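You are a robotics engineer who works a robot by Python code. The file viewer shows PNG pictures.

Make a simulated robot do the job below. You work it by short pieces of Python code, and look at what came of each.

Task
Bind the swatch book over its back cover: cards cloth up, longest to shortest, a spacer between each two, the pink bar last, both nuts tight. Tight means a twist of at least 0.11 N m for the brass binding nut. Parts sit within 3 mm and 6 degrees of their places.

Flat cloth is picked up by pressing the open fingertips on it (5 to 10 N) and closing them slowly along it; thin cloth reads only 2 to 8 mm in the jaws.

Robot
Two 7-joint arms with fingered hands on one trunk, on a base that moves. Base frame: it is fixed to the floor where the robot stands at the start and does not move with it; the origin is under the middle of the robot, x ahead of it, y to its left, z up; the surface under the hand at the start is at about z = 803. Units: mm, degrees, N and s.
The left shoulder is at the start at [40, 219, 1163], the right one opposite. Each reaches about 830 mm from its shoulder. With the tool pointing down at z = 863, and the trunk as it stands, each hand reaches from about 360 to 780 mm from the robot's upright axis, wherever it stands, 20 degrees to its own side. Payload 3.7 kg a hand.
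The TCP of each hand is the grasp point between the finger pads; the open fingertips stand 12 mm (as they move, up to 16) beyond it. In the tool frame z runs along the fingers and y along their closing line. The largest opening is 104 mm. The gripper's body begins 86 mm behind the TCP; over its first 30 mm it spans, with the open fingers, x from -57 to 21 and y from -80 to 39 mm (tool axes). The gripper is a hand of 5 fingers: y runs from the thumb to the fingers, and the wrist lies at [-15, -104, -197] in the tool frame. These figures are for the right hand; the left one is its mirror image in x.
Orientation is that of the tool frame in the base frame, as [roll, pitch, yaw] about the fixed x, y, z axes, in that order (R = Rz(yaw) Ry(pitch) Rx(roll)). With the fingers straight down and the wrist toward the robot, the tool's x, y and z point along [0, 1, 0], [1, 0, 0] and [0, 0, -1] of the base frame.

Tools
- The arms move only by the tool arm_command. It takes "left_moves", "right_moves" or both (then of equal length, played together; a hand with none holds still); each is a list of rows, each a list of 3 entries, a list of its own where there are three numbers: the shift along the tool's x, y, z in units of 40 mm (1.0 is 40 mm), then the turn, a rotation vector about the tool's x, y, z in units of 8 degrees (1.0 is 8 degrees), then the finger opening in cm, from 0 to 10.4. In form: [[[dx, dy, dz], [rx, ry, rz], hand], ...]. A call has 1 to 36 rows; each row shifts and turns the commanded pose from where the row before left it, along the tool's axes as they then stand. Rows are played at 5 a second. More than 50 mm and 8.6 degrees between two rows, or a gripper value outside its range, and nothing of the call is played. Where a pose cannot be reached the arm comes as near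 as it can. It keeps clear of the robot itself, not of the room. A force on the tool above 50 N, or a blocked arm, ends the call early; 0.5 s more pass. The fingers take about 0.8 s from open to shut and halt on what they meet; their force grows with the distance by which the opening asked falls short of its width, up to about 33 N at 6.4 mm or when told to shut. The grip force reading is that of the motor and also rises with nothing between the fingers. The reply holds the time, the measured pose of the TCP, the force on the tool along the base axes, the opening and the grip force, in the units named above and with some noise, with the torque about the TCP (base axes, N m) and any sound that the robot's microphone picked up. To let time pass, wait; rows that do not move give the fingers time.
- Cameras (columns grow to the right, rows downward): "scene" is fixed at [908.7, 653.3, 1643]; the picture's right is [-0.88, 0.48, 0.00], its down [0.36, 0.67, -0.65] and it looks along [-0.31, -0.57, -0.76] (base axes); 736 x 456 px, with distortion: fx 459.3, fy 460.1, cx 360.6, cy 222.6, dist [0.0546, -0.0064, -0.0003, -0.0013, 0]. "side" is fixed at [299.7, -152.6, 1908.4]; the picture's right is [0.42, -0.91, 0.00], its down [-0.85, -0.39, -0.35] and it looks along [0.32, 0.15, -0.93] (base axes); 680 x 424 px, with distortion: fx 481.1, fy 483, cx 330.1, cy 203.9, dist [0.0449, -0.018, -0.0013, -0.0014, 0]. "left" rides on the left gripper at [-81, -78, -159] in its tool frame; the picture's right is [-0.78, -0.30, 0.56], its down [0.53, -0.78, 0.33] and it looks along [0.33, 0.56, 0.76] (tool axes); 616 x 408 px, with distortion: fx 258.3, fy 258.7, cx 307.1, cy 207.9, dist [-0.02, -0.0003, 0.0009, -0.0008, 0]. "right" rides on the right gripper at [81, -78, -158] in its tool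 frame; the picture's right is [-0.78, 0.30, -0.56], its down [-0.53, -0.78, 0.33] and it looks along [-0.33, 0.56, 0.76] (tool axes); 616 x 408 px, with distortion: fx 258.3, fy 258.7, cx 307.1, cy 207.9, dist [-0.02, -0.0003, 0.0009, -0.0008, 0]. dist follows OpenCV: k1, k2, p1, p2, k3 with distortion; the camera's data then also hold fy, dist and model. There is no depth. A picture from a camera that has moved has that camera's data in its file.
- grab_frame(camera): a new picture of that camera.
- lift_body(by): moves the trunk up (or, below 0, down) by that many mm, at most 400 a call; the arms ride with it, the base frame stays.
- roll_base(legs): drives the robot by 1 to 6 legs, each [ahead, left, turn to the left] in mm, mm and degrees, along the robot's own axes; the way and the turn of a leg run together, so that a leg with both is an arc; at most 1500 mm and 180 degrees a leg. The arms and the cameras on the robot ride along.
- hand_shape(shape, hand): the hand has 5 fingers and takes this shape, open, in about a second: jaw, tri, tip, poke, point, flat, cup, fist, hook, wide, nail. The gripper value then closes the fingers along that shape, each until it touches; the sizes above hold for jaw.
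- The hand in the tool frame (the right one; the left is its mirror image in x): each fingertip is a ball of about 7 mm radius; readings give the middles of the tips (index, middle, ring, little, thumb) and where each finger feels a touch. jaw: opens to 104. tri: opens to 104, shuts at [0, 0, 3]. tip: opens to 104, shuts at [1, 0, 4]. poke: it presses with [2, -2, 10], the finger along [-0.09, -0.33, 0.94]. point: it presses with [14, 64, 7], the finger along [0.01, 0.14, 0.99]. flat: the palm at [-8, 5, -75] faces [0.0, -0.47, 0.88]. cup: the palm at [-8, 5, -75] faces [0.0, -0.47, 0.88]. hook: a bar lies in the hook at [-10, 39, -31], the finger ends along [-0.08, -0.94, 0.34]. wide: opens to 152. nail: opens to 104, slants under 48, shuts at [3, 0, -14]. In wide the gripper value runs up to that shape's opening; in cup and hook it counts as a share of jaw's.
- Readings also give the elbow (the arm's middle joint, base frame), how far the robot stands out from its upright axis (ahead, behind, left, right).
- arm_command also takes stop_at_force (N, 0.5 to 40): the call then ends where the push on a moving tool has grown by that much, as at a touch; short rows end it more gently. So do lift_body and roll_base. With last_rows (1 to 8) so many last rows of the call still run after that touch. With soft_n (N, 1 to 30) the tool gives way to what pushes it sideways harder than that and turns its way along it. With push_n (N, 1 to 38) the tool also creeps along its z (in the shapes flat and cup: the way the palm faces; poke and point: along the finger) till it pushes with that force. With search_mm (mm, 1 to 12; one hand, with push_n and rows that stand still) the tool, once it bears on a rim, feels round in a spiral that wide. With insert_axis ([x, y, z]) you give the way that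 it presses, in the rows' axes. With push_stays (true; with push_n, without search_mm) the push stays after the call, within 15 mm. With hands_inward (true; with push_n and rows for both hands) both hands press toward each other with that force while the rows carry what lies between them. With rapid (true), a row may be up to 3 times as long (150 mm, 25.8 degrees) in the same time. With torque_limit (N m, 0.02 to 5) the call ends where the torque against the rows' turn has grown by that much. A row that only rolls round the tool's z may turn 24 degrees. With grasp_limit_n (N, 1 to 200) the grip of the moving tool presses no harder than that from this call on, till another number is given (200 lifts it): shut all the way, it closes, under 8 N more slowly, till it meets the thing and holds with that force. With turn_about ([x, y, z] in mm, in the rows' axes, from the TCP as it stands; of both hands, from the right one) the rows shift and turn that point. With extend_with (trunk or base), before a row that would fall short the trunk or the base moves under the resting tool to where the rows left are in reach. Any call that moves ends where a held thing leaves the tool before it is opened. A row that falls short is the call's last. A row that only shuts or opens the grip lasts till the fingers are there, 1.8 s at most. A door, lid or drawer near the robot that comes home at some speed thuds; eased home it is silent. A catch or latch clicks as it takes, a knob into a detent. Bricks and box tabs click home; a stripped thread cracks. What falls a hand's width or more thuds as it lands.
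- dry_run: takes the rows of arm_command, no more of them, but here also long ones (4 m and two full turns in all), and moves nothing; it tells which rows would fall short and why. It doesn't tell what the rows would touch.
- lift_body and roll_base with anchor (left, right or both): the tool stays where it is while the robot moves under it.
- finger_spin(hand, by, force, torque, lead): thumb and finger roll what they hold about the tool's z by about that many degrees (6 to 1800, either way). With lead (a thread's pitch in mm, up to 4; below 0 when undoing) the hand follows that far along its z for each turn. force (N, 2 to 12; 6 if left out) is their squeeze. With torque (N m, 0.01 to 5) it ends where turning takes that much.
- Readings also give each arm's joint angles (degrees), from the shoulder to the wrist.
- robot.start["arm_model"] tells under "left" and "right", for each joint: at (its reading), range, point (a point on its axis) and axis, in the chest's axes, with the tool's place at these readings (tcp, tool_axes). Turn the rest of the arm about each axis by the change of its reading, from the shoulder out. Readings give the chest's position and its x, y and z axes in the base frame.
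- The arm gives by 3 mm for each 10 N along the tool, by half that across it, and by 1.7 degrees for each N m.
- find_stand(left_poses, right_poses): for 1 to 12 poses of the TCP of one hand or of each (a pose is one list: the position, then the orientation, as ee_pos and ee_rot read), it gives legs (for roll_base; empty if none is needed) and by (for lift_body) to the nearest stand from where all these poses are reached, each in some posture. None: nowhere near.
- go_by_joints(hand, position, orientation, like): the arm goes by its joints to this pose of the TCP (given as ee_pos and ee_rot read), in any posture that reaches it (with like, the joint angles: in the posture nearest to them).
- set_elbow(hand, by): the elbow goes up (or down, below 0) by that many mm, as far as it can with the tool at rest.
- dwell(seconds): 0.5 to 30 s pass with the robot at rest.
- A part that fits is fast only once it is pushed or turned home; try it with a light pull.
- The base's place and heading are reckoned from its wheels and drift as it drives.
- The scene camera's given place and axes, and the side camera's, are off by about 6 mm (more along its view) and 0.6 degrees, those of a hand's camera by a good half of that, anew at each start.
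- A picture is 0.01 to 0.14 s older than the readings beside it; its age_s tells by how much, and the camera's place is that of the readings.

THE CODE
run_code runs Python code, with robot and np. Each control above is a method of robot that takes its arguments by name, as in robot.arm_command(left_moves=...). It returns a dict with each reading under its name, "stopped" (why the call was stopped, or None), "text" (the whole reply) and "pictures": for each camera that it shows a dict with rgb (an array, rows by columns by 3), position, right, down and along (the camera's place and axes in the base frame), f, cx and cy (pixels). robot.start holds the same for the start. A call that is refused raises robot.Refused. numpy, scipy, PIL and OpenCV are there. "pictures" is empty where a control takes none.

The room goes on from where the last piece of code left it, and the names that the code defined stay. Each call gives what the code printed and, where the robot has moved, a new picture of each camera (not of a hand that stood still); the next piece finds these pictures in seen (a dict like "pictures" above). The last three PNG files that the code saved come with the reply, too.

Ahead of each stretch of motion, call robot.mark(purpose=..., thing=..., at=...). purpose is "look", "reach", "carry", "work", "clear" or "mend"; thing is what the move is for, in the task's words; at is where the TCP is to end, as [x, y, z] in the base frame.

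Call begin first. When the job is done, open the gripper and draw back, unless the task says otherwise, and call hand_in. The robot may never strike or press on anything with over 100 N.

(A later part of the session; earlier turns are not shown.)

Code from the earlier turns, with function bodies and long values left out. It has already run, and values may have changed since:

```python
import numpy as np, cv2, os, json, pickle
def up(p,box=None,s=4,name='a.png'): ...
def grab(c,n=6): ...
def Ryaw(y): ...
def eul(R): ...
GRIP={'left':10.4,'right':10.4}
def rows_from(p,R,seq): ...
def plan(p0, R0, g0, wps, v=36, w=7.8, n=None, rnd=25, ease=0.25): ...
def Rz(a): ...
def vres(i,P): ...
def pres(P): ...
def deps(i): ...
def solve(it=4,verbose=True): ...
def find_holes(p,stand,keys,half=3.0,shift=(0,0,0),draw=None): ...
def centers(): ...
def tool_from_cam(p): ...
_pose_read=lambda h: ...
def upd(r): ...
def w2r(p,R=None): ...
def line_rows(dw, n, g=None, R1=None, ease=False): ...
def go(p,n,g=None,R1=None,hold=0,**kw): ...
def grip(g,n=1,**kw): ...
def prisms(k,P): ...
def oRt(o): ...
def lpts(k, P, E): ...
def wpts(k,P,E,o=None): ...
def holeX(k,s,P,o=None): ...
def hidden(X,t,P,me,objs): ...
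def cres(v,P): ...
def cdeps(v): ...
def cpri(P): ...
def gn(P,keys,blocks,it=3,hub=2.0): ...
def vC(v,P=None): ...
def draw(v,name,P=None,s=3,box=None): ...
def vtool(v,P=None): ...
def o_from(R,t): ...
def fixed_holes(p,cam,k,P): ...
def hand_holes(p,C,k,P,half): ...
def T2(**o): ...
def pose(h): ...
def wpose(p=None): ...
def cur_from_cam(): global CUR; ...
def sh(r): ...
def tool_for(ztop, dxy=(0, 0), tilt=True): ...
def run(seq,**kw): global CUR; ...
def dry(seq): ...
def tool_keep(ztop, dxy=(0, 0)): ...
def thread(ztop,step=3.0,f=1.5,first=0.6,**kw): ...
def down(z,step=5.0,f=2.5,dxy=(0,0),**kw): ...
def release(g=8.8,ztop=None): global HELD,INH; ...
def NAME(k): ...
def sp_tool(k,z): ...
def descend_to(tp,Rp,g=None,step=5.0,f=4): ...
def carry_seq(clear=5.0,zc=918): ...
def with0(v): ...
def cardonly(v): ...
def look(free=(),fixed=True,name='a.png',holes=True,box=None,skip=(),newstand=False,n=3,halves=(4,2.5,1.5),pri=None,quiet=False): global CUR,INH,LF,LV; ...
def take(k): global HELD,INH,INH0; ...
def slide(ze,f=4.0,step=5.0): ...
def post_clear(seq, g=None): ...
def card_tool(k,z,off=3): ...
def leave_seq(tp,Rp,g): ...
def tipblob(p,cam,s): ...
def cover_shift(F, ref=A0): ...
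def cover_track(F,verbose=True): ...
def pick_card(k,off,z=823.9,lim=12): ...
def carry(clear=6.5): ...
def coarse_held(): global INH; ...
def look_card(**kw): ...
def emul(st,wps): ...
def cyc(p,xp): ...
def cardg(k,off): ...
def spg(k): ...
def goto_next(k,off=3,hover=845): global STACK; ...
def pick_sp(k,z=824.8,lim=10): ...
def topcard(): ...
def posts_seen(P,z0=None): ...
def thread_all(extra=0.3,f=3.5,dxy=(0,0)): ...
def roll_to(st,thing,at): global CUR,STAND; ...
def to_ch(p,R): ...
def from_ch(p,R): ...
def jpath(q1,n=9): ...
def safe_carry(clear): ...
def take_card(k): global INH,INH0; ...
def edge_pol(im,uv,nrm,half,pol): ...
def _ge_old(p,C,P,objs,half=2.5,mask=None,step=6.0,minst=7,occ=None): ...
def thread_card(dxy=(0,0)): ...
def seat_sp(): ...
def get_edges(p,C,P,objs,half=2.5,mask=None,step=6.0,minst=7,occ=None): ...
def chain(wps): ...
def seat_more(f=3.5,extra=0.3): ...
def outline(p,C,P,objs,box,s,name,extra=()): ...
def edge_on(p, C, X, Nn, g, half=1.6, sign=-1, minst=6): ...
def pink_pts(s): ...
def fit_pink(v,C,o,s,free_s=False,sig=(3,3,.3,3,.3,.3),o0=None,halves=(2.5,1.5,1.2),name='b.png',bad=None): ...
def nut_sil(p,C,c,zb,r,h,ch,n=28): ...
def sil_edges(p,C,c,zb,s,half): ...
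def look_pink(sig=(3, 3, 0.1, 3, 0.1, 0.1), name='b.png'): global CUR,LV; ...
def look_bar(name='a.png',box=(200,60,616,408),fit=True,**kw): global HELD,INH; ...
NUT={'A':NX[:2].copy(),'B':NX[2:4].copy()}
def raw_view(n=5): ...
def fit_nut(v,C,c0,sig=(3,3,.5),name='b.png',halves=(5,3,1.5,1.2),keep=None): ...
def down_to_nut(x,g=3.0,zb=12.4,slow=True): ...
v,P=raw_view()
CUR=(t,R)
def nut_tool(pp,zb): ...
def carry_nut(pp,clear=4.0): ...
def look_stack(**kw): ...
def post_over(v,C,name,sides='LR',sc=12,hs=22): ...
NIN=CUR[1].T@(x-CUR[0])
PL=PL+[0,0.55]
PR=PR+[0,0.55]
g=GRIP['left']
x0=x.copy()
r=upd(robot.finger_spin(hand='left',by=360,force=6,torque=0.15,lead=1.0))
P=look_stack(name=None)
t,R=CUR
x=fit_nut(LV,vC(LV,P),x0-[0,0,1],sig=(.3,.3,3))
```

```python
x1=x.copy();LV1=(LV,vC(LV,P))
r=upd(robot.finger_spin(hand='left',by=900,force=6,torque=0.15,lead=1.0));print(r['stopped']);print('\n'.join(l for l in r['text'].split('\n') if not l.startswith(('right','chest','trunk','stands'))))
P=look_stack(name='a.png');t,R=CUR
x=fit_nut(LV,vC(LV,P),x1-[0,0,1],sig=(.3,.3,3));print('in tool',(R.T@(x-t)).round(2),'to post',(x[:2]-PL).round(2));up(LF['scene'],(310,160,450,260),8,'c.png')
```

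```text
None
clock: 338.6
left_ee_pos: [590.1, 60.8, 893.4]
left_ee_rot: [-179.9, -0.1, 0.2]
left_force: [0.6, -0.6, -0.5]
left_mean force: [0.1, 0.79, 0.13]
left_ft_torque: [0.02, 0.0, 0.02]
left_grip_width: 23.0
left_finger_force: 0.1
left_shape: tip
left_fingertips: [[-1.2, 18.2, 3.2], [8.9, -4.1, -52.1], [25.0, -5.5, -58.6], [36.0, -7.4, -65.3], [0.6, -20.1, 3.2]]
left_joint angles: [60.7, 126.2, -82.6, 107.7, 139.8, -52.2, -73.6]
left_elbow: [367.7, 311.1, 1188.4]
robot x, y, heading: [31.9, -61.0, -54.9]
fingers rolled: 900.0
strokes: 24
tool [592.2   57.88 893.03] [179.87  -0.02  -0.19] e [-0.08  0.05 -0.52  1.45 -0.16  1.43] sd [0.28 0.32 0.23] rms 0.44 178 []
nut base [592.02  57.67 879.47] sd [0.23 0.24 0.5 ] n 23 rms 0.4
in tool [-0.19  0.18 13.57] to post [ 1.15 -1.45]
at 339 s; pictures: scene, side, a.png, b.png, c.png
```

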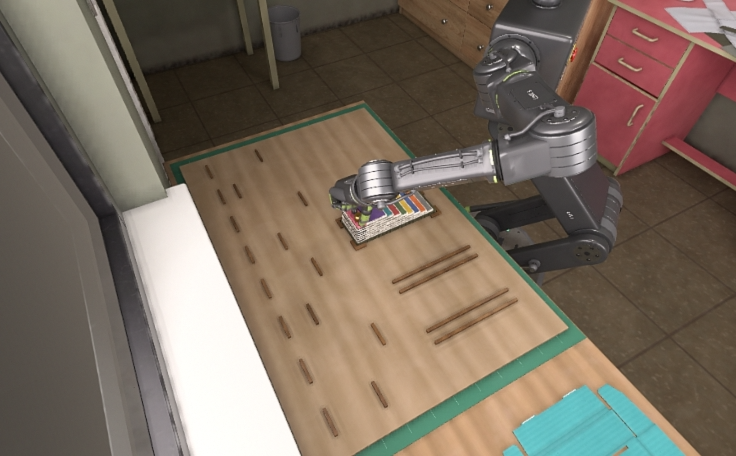

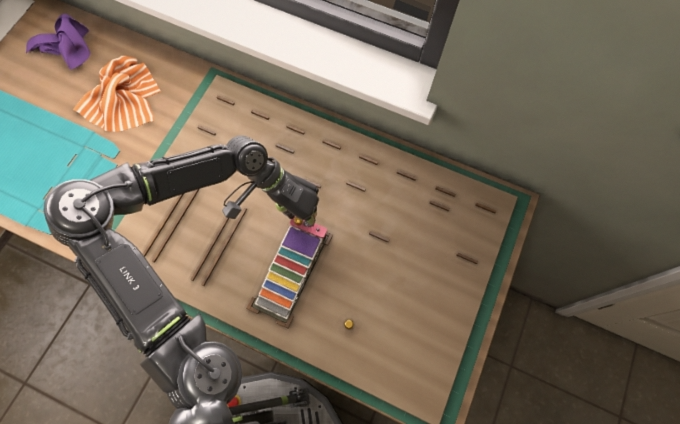

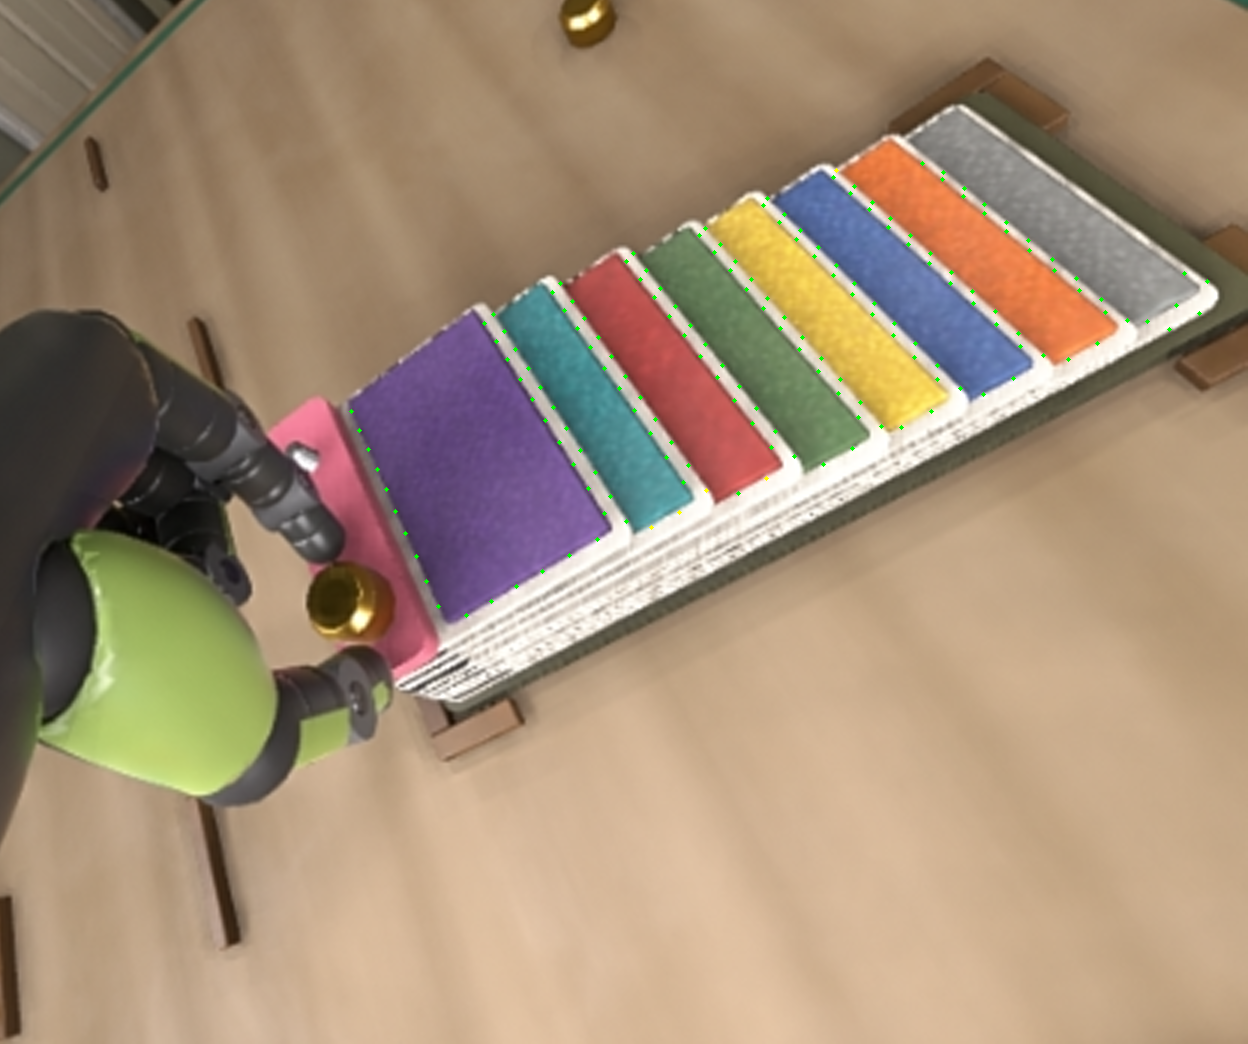

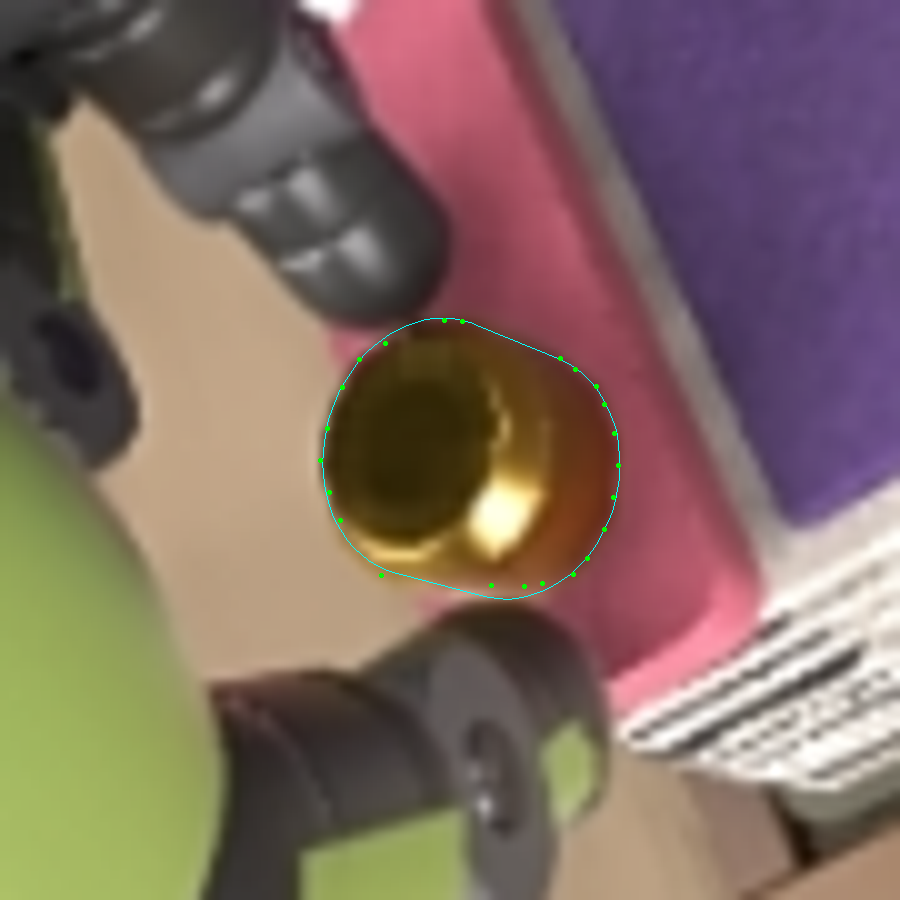

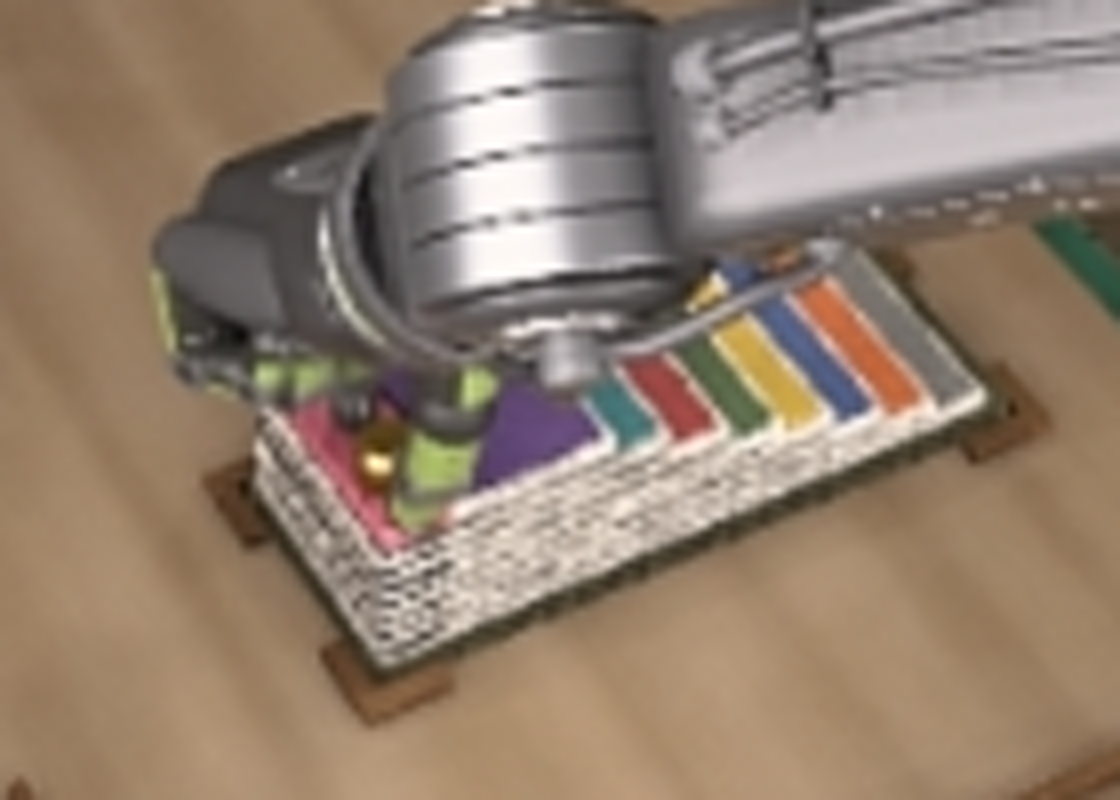

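```python
def spin(by,lead,torque=0.15,force=6):
    r=upd(robot.finger_spin(hand='left',by=by,force=force,torque=torque,lead=lead));print('stopped:',r['stopped']);print('\n'.join(l for l in r['text'].split('\n') if not l.startswith(('right','chest','trunk','stands','robot x','left_elbow'))));return r
x2=x.copy();LV2=(LV,vC(LV,P))
r=spin(540,0.3)
P=look_stack(name='a.png');t,R=CUR
x=fit_nut(LV,vC(LV,P),x2-[0,0,.5],sig=(.1,.1,3));print('in tool',(R.T@(x-t)).round(2));post_over(LV,vC(LV,P),'c.png','R')
```

```text
stopped: None
clock: 400.8
left_ee_pos: [583.6, 56.9, 887.3]
left_ee_rot: [-179.2, 1.0, -36.9]
left_force: [-0.2, 0.0, 3.9]
left_mean force: [0.27, 0.8, 3.12]
left_ft_torque: [-0.1, 0.08, -0.02]
left_grip_width: 57.9
left_finger_force: 0.1
left_shape: tip
left_fingertips: [[0.2, 36.4, 3.7], [8.8, -3.9, -46.9], [25.3, -6.9, -55.1], [35.7, -7.9, -62.3], [0.1, -35.6, 3.5]]
left_touch: [[-3.4, 40.1, 12.0], -, -, -, -]
left_joint angles: [51.4, 115.2, -73.2, 96.8, 141.6, -74.9, -101.7]
fingers rolled: 539.0
strokes: 12
tool [583.63  53.12 886.75] [-178.87    1.    -37.25] e [ 0.13 -0.21 -0.39 -0.97 -1.1  -0.27] sd [0.49 0.45 0.46] rms 0.9 60 []
nut base [590.66  57.64 879.54] sd [0.09 0.11 0.23] n 28 rms 0.27
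in tool [ 2.99 -7.71  7.31]
at 401 s; pictures: scene, left, side, a.png, b.png, c.png
```

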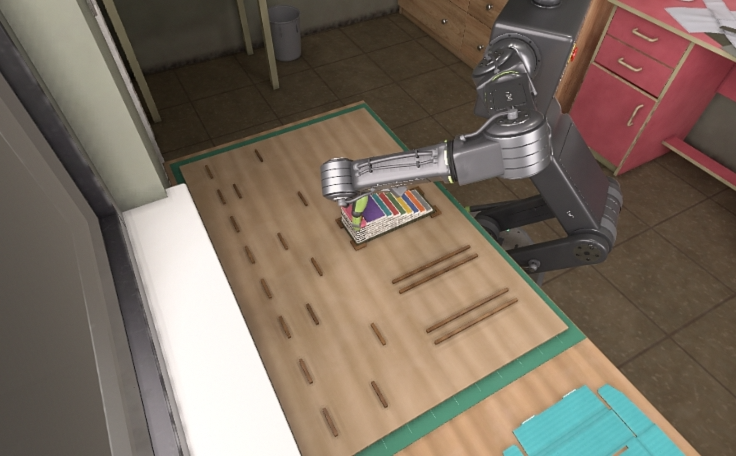

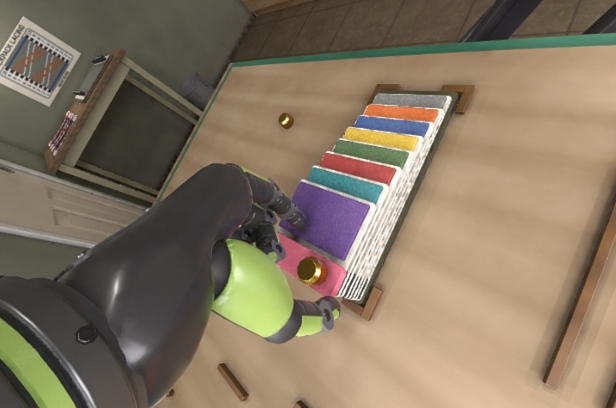

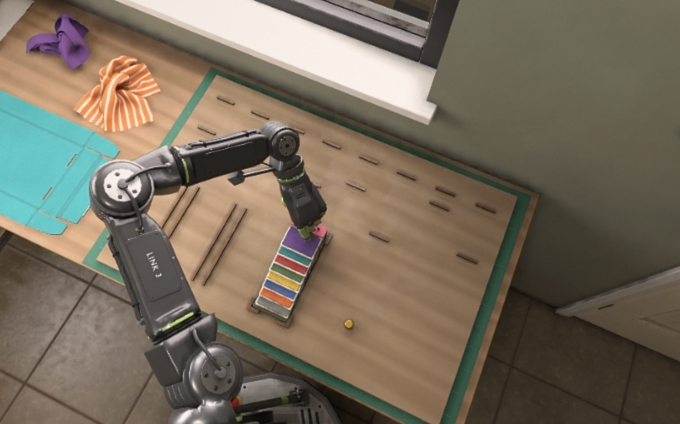

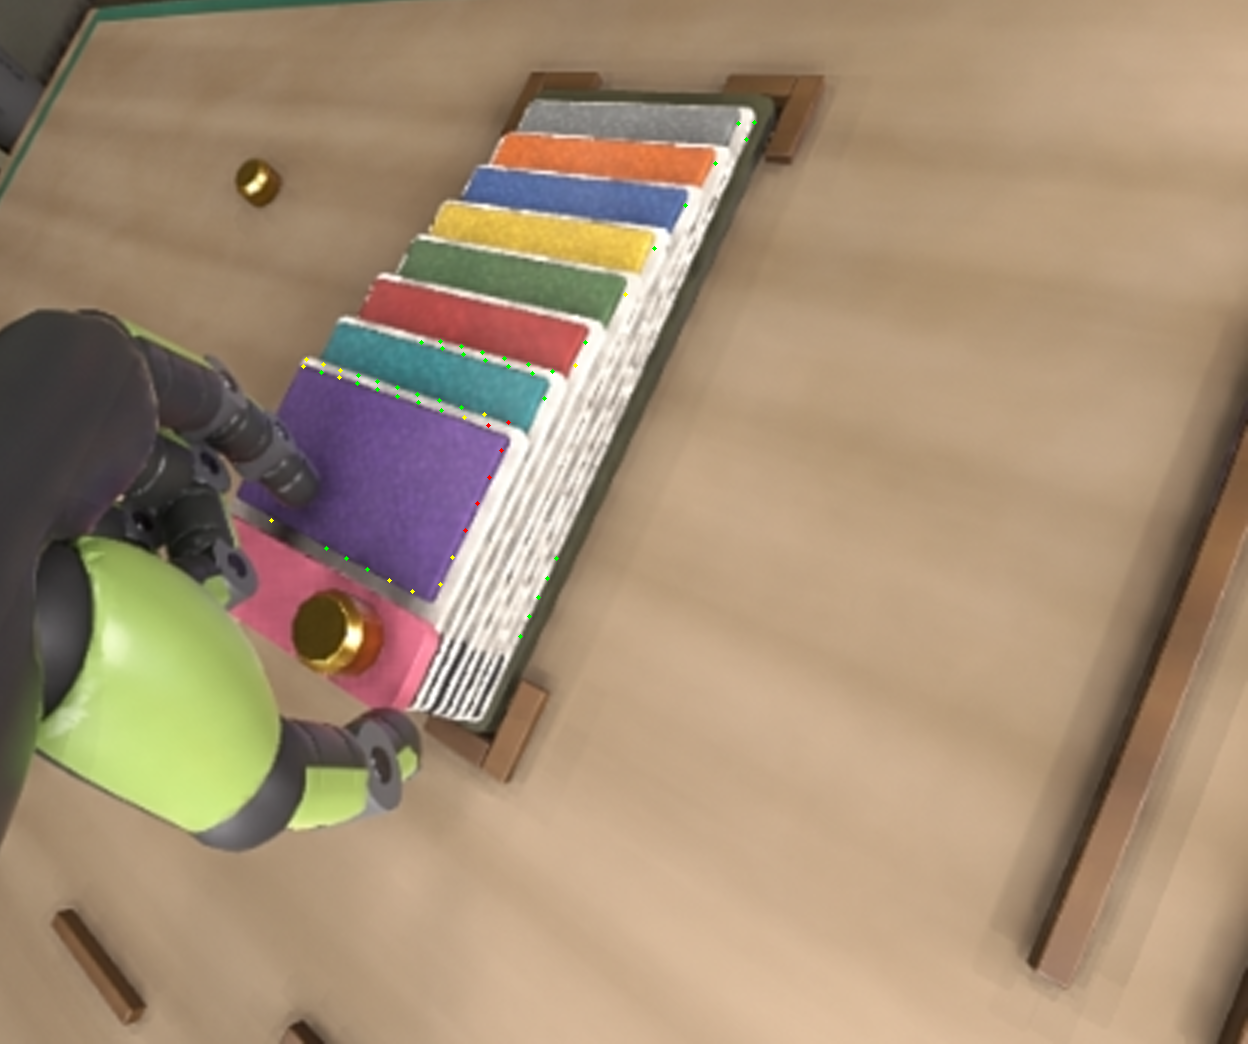

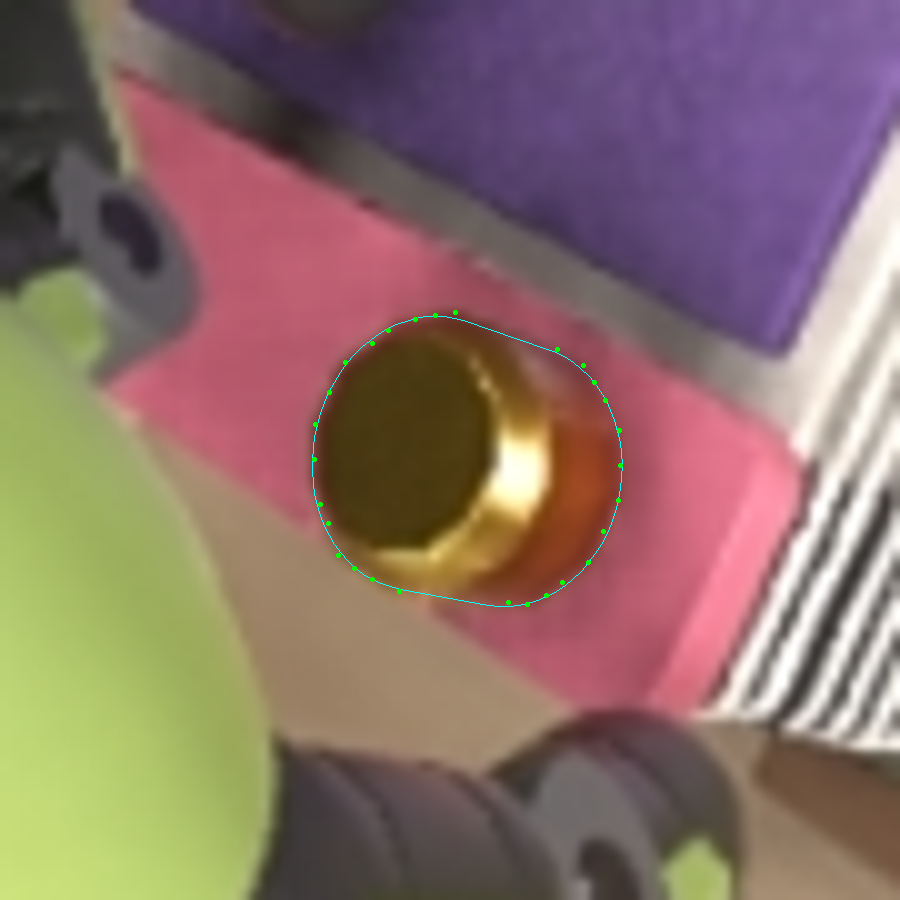

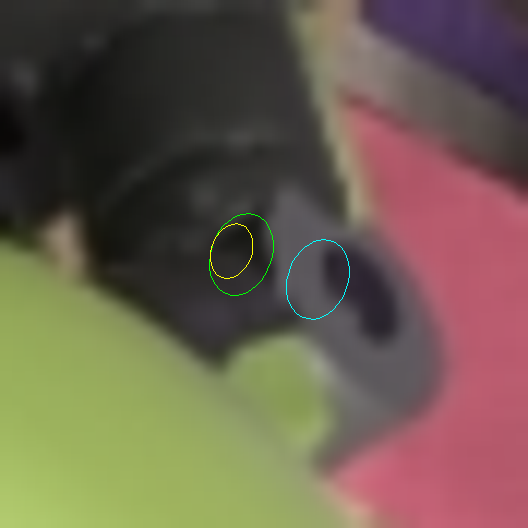

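```python
print([k for k in r if 'sound' in k.lower() or 'heard' in k.lower()])
PL=np.array([590.9,58.6]);PR=np.array([590.85,10.55])
t,R=CUR;tp=np.r_[PL+[0.3,0],893.8]
robot.mark(purpose='mend',thing='brass binding nut',at=[float(a) for a in tp])
seq=[(t+[1,0.7,4],R,5.6),(np.r_[(t[:2]+tp[:2])/2,894.5],Ryaw(-34),5.0),(tp+[0,0,0.7],Ryaw(-28),4.4),(tp+[0,0,0.5],Ryaw(-21),3.8),(tp,Ryaw(-14),3.3),(tp,Ryaw(-7),3.0),(tp,Ryaw(0),3.0)]
r=run(seq)
P=look_stack(name='a.png',free=['purple']);t,R=CUR
x=fit_nut(LV,vC(LV,P),np.r_[PL,881],sig=(3,3,.2));print('in tool',(R.T@(x-t)).round(2));post_over(LV,vC(LV,P),'c.png','R')
```

```text
[]
t 402.7 stopped: None | read [591.7, 62.8, 894.7] [179.7, 0.5, 0.3] F [-0.6, -0.1, 0.3] T [0.0, 0.01, 0.01] w 30.4 gf 0.1 q [54.0, 126.8, -80.5, 107.0, 146.2, -50.5, -78.4]
   {'left_fingertips': [[0.0, 21.5, 3.9], [8.8, -3.9, -46.9], [25.3, -6.9, -55.1], [37.7, -8.2, -61.4], [-0.7, -22.8, 2.4]]}
tool [590.91  59.73 895.88] [179.68   0.45  -0.04] e [-0.07 -0.08 -0.3  -0.42  0.59  1.38] sd [0.33 0.37 0.38] rms 0.63 174 []
   purple [590.16  35.25 875.22  -0.33  -0.    -0.  ] +- [0.12 0.27 0.63 0.17 0.05 0.05] n 37 | to posts [-0.69  0.7  -0.27]
nut base [591.59  58.46 880.94] sd [0.14 0.13 0.21] n 28 rms 0.31
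in tool [ 0.8   1.18 14.94]
at 403 s; pictures: scene, left, side, a.png, b.png, c.png
```

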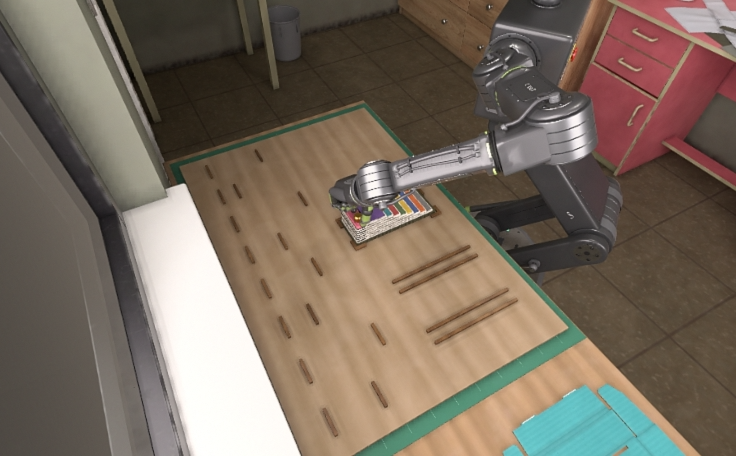

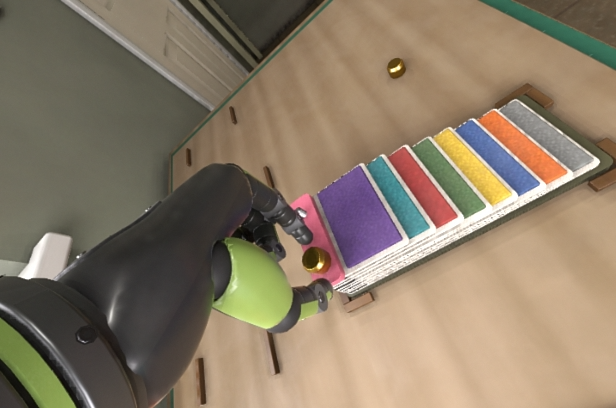

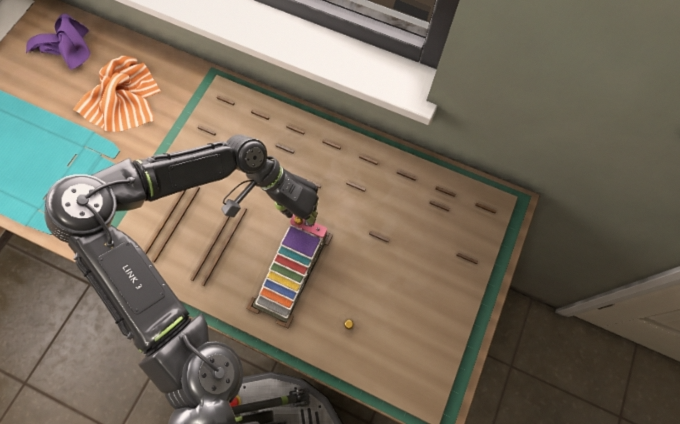

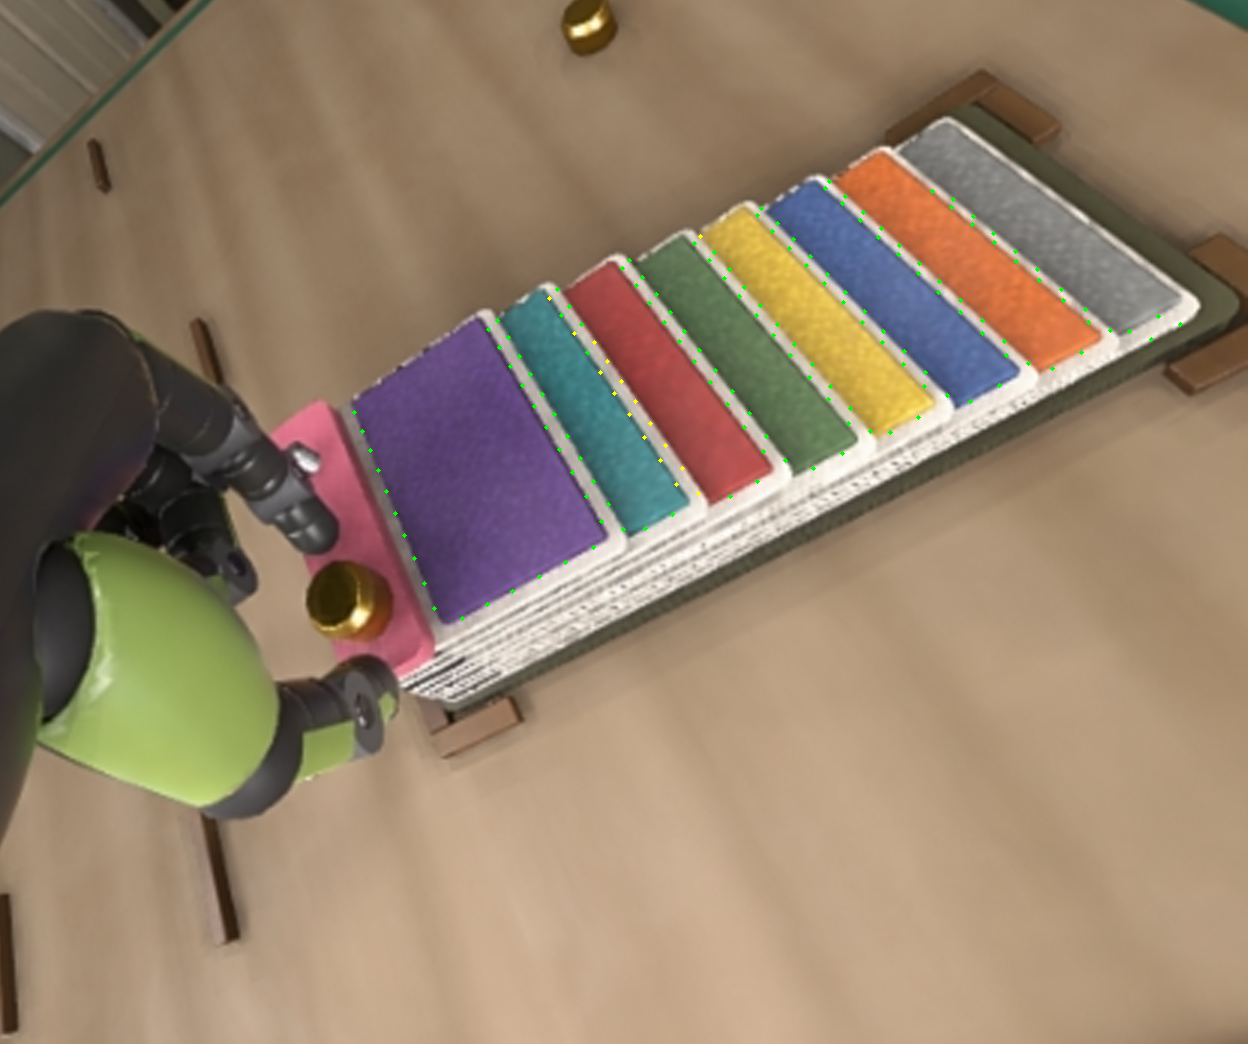

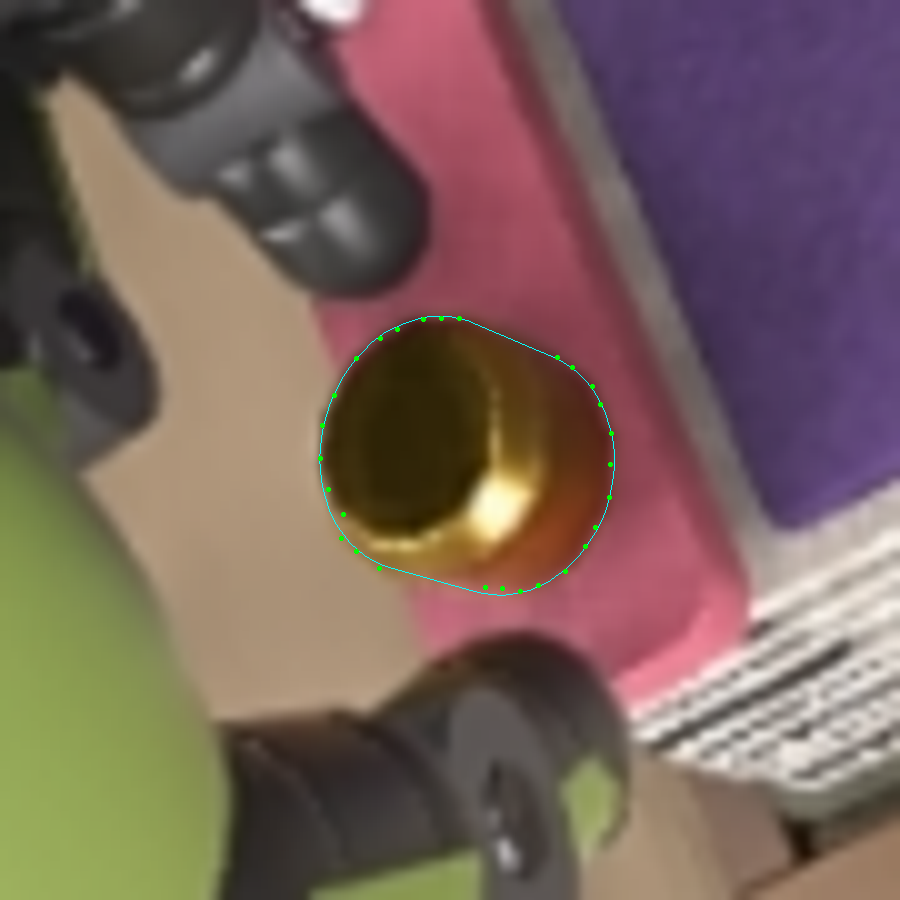

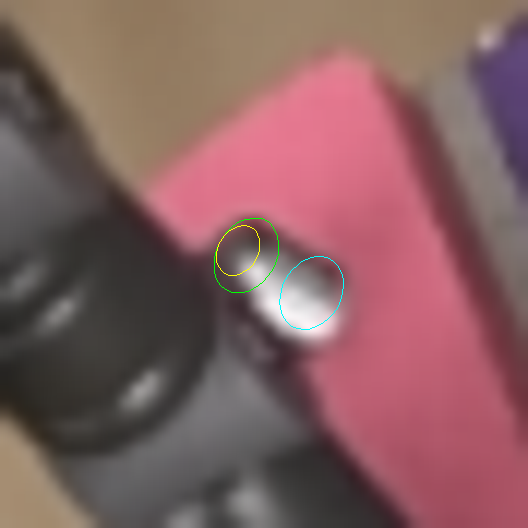

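```python
t,R=CUR;tp=t+[0.6,-1.3,-2.2]
robot.mark(purpose='work',thing='brass binding nut',at=[float(a) for a in tp])
r=run([(t+[0.6,-1.3,-1.2],Ryaw(0),2.7),(tp,Ryaw(0),2.4),(tp,Ryaw(0),0.0)],grasp_limit_n=30)
def tq(n=6):
    T=[];F=[]
    for i in range(n):
        q=robot.grab_frame(camera='left');T.append(q['left_ft_torque']);F.append(q['left_force'])
    print('T',np.mean(T,0).round(3),np.std(T,0).round(3),'F',np.mean(F,0).round(2),'clock',q['clock'],'w',q['left_grip_width'],'gf',q['left_finger_force']);return np.mean(T,0)
T0=tq(12)
v,P=raw_view();t,R=vtool(v,P);x=fit_nut(v,vC(v,P),t+R@[0,0,12],sig=(3,3,.4));print('in tool',(R.T@(x-t)).round(2))
```

```text
t 404.5 stopped: None | read [592.5, 61.1, 892.3] [-179.9, -0.1, 0.2] F [0.1, 1.0, -0.8] T [-0.08, 0.0, -0.06] w 14.9 gf 30.4 q [53.7, 126.6, -80.4, 107.6, 145.4, -49.3, -78.1]
   {'left_fingertips': [[-0.5, 11.6, 3.8], [9.1, -4.0, -53.1], [24.5, -6.3, -61.2], [36.3, -6.5, -66.9], [0.2, -13.5, 1.4]], 'left_touch': [[-1.0, 9.4, 2.7], None, None, None, [0.1, -9.8, 0.5]]}
Traceback (most recent call last):
  File "code126", line 9, in <module>
    T0=tq(12)
  File "code126", line 7, in tq
    q=robot.grab_frame(camera='left');T.append(q['left_ft_torque']);F.append(q['left_force'])
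                                               ~^^^^^^^^^^^^^^^^^^
KeyError: 'left_ft_torque'
at 404 s; pictures: scene, left, side
```

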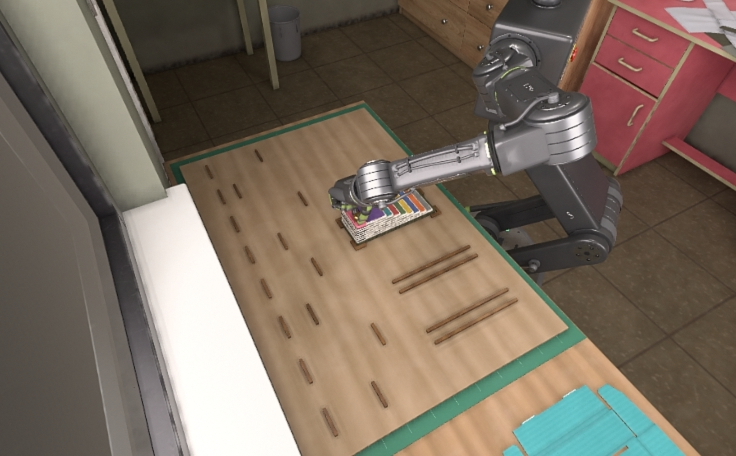

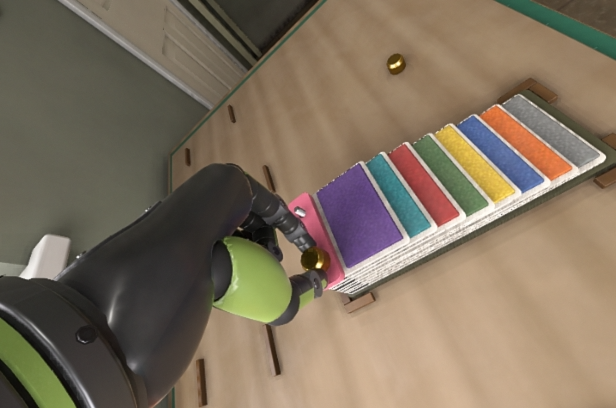

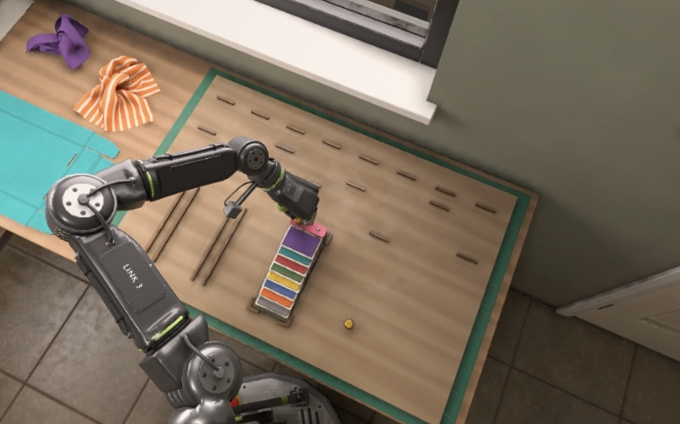

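```python
def tq(n=4):
    T=[];F=[]
    for i in range(n):
        q=robot.dwell(seconds=0.5);T.append(q['left_ft_torque']);F.append(q['left_mean force'] if 'left_mean force' in q else q['left_force'])
    upd(q);print('Tz',np.array(T)[:,2],'T',np.mean(T,0).round(3),'F',np.mean(F,0).round(2),'clock',q['clock'],'w',q['left_grip_width'],'gf',q['left_finger_force'],q.get('left_touch'));return np.mean(T,0)
q=robot.dry_run(left_moves=[[[0,0,0],[0,0,0.25],0]]*18);print(q['text'][:500]);print(list(q))
```

```text
every row is in reach
left fingertips at the last pose, as now bent (base frame): [[585.0, 53.0, 889.0], [602.0, 60.0, 945.0], [617.0, 53.0, 953.0], [626.0, 46.0, 959.0], [601.0, 73.0, 890.0]]
['stopped', 'text', 'every row is in reach', 'left fingertips at the last pose, as now bent (base frame)', 'pictures']
at 404 s; pictures: scene, side
```

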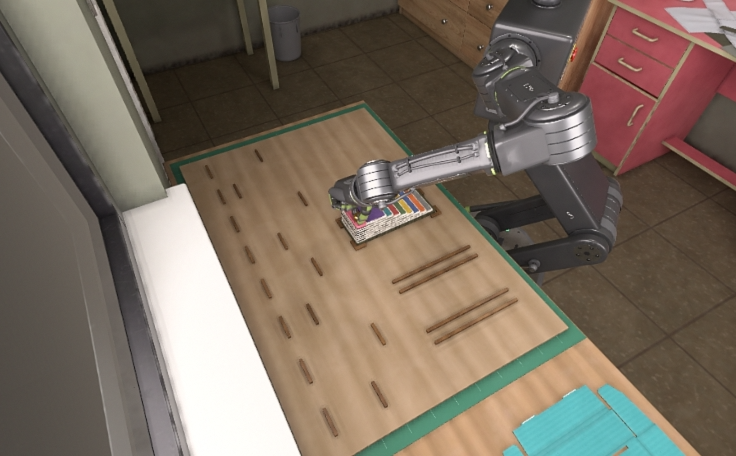

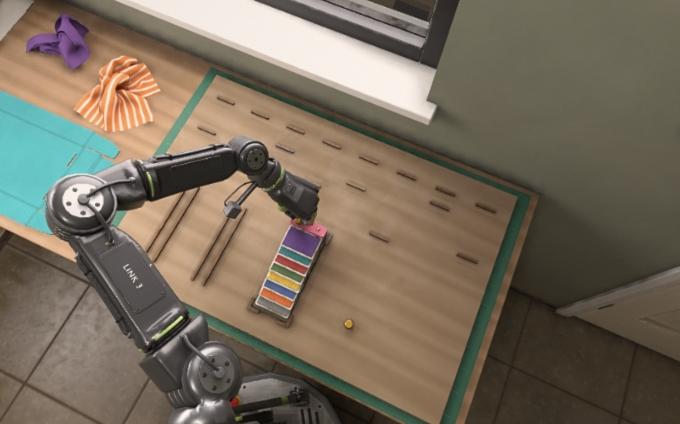

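```python
T0=tq(3)
def twist(deg,lim,step=1.5):
    t,R=CUR;n=int(round(deg/step));seq=[(t,Rz(-step*(i+1))@R,0.0) for i in range(n)]
    return run(seq,torque_limit=lim)
r=twist(33,float(np.clip(0.16-T0[2],0.12,0.22)));print([l for l in r['text'].split('\n') if 'sound' in l or 'stop' in l])
T1=tq(4)
```

```text
Tz [-0.01 -0.04 -0.03] T [-0.067  0.01  -0.027] F [-0.41  0.6   0.06] clock 406.0 w 14.9 gf 30.1 [[-0.9, 8.8, 2.5], None, None, None, [0.6, -10.8, 1.3]]
t 412.4 stopped: stopped in row 20 (left hand): the held thing left the tool; the commanded pose is now the measured one | read [595.0, 61.4, 893.2] [179.9, -0.3, -27.0] F [0.4, -0.6, 0.3] T [0.04, 0.02, 0.02] w 9.7 gf 29.5 q [56.6, 117.6, -77.2, 97.2, 142.5, -70.7, -96.2]
   {'left_fingertips': [[-5.5, -18.2, -9.6], [8.5, -1.2, -57.4], [25.3, -4.9, -64.7], [36.6, -4.5, -71.0], [0.1, 17.1, -10.3]], 'stopped in row 20 (left hand)': 'the held thing left the tool; the commanded pose is now the measured one'}
['stopped in row 20 (left hand): the held thing left the tool; the commanded pose is now the measured one']
Tz [-0.03 -0.06 -0.03 -0.03] T [ 0.03   0.    -0.038] F [3.68 1.93 5.93] clock 414.5 w 0.0 gf 30.3 [[-6.4, -6.2, -5.0], None, None, None, None]
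at 414 s; pictures: scene, left, side
```

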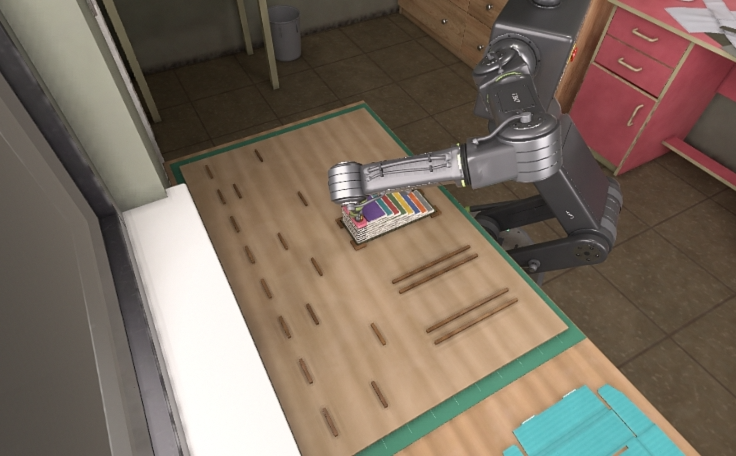

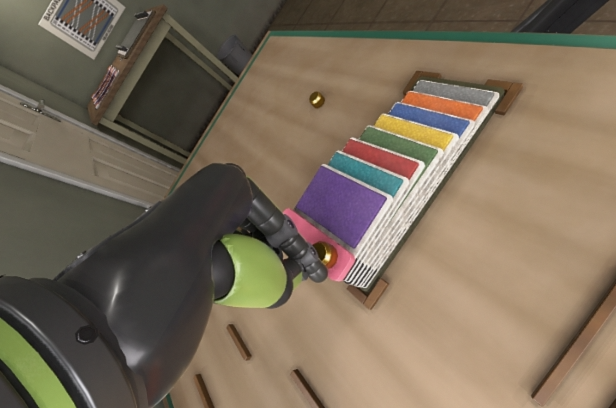

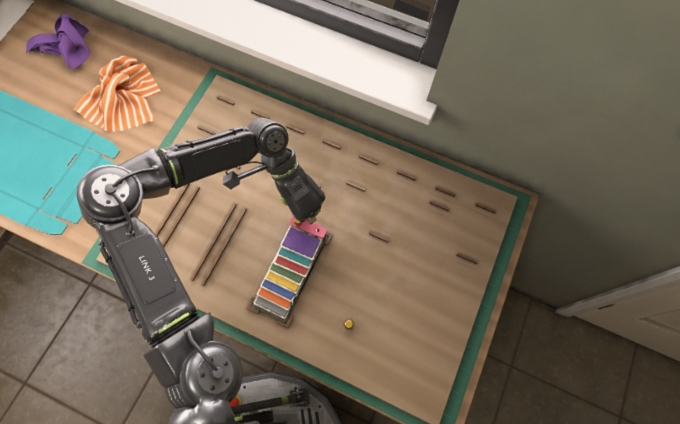

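```python
cur_from_cam();t,R=CUR;R0=Ryaw(0);tp=np.r_[NUT['A']+[0.5,0],846];print(t.round(1))
seq=[(t+[0,0,7],R,0.0),(t+[0,0,17],R,0.0)]+plan(t+[0,0,17],R,1.0,[(t+[-6,-8,26],None,2.5),(np.r_[t[0]-65,t[1]-95,905],R0,3.0),(tp+[14,18,22],R0,None),(tp,R0,3.0)],v=36,rnd=22)
print(np.array([np.r_[s[0],s[2],eul(s[1])[2]] for s in seq]).round(1))
txt=robot.dry_run(left_moves=rows_from(*CUR,seq+[(tp-[0,0,24],R0,3.0)]))['text'].split('left fingertips')[0].strip();print(txt)
if txt.startswith('every'):
    robot.mark(purpose='reach',thing='brass binding nut',at=[float(tp[0]),float(tp[1]),824.0]);run(seq,grasp_limit_n=10)
    v,P=raw_view();t,R=vtool(v,P);x=fit_nut(v,vC(v,P),np.r_[NUT['A'],812.7]);print(t.round(2),eul(R).round(2),'in tool',(R.T@(x-t)).round(2))
    ps=grab('scene',6);up(ps,(310,160,450,260),8,'c.png')
```

```text
[596.   57.7 894. ]
[[ 596.    57.7  901.     0.   -27. ]
 [ 596.    57.7  911.     0.   -27. ]
 [ 589.9   49.3  917.9    2.5  -26. ]
 [ 572.3   23.6  915.5    2.7  -18.9]
 [ 556.8    0.7  911.6    2.8  -11.8]
 [ 541.1  -22.4  907.5    2.9   -4.7]
 [ 523.1  -45.4  900.9    3.     0. ]
 [ 502.3  -67.4  890.9    3.     0. ]
 [ 480.9  -89.9  880.4    3.     0. ]
 [ 458.8 -113.4  868.3    3.     0. ]
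 [ 446.5 -128.1  854.     3.     0. ]
 [ 441.5 -134.6  846.     3.     0. ]]
every row is in reach
t 418.2 stopped: None | read [439.8, -131.4, 845.8] [179.9, 0.2, 0.1] F [-0.3, 1.0, -1.2] T [-0.03, -0.03, -0.01] w 31.3 gf 0.0 q [-20.5, 138.6, -29.8, 142.3, 119.7, 17.8, -21.7]
   {'left_fingertips': [[1.0, 21.7, 4.3], [9.1, -2.7, -46.5], [25.2, -6.6, -55.7], [36.3, -7.9, -62.2], [0.6, -23.2, 2.6]]}
nut base [ 441.92 -134.94  812.59] sd [0.22 0.21 0.47] n 27 rms 0.24
[ 439.49 -135.84  845.91] [179.86   0.27  -0.03] in tool [ 2.59 -0.97 33.3 ]
at 418 s; pictures: scene, left, side, b.png, c.png
```

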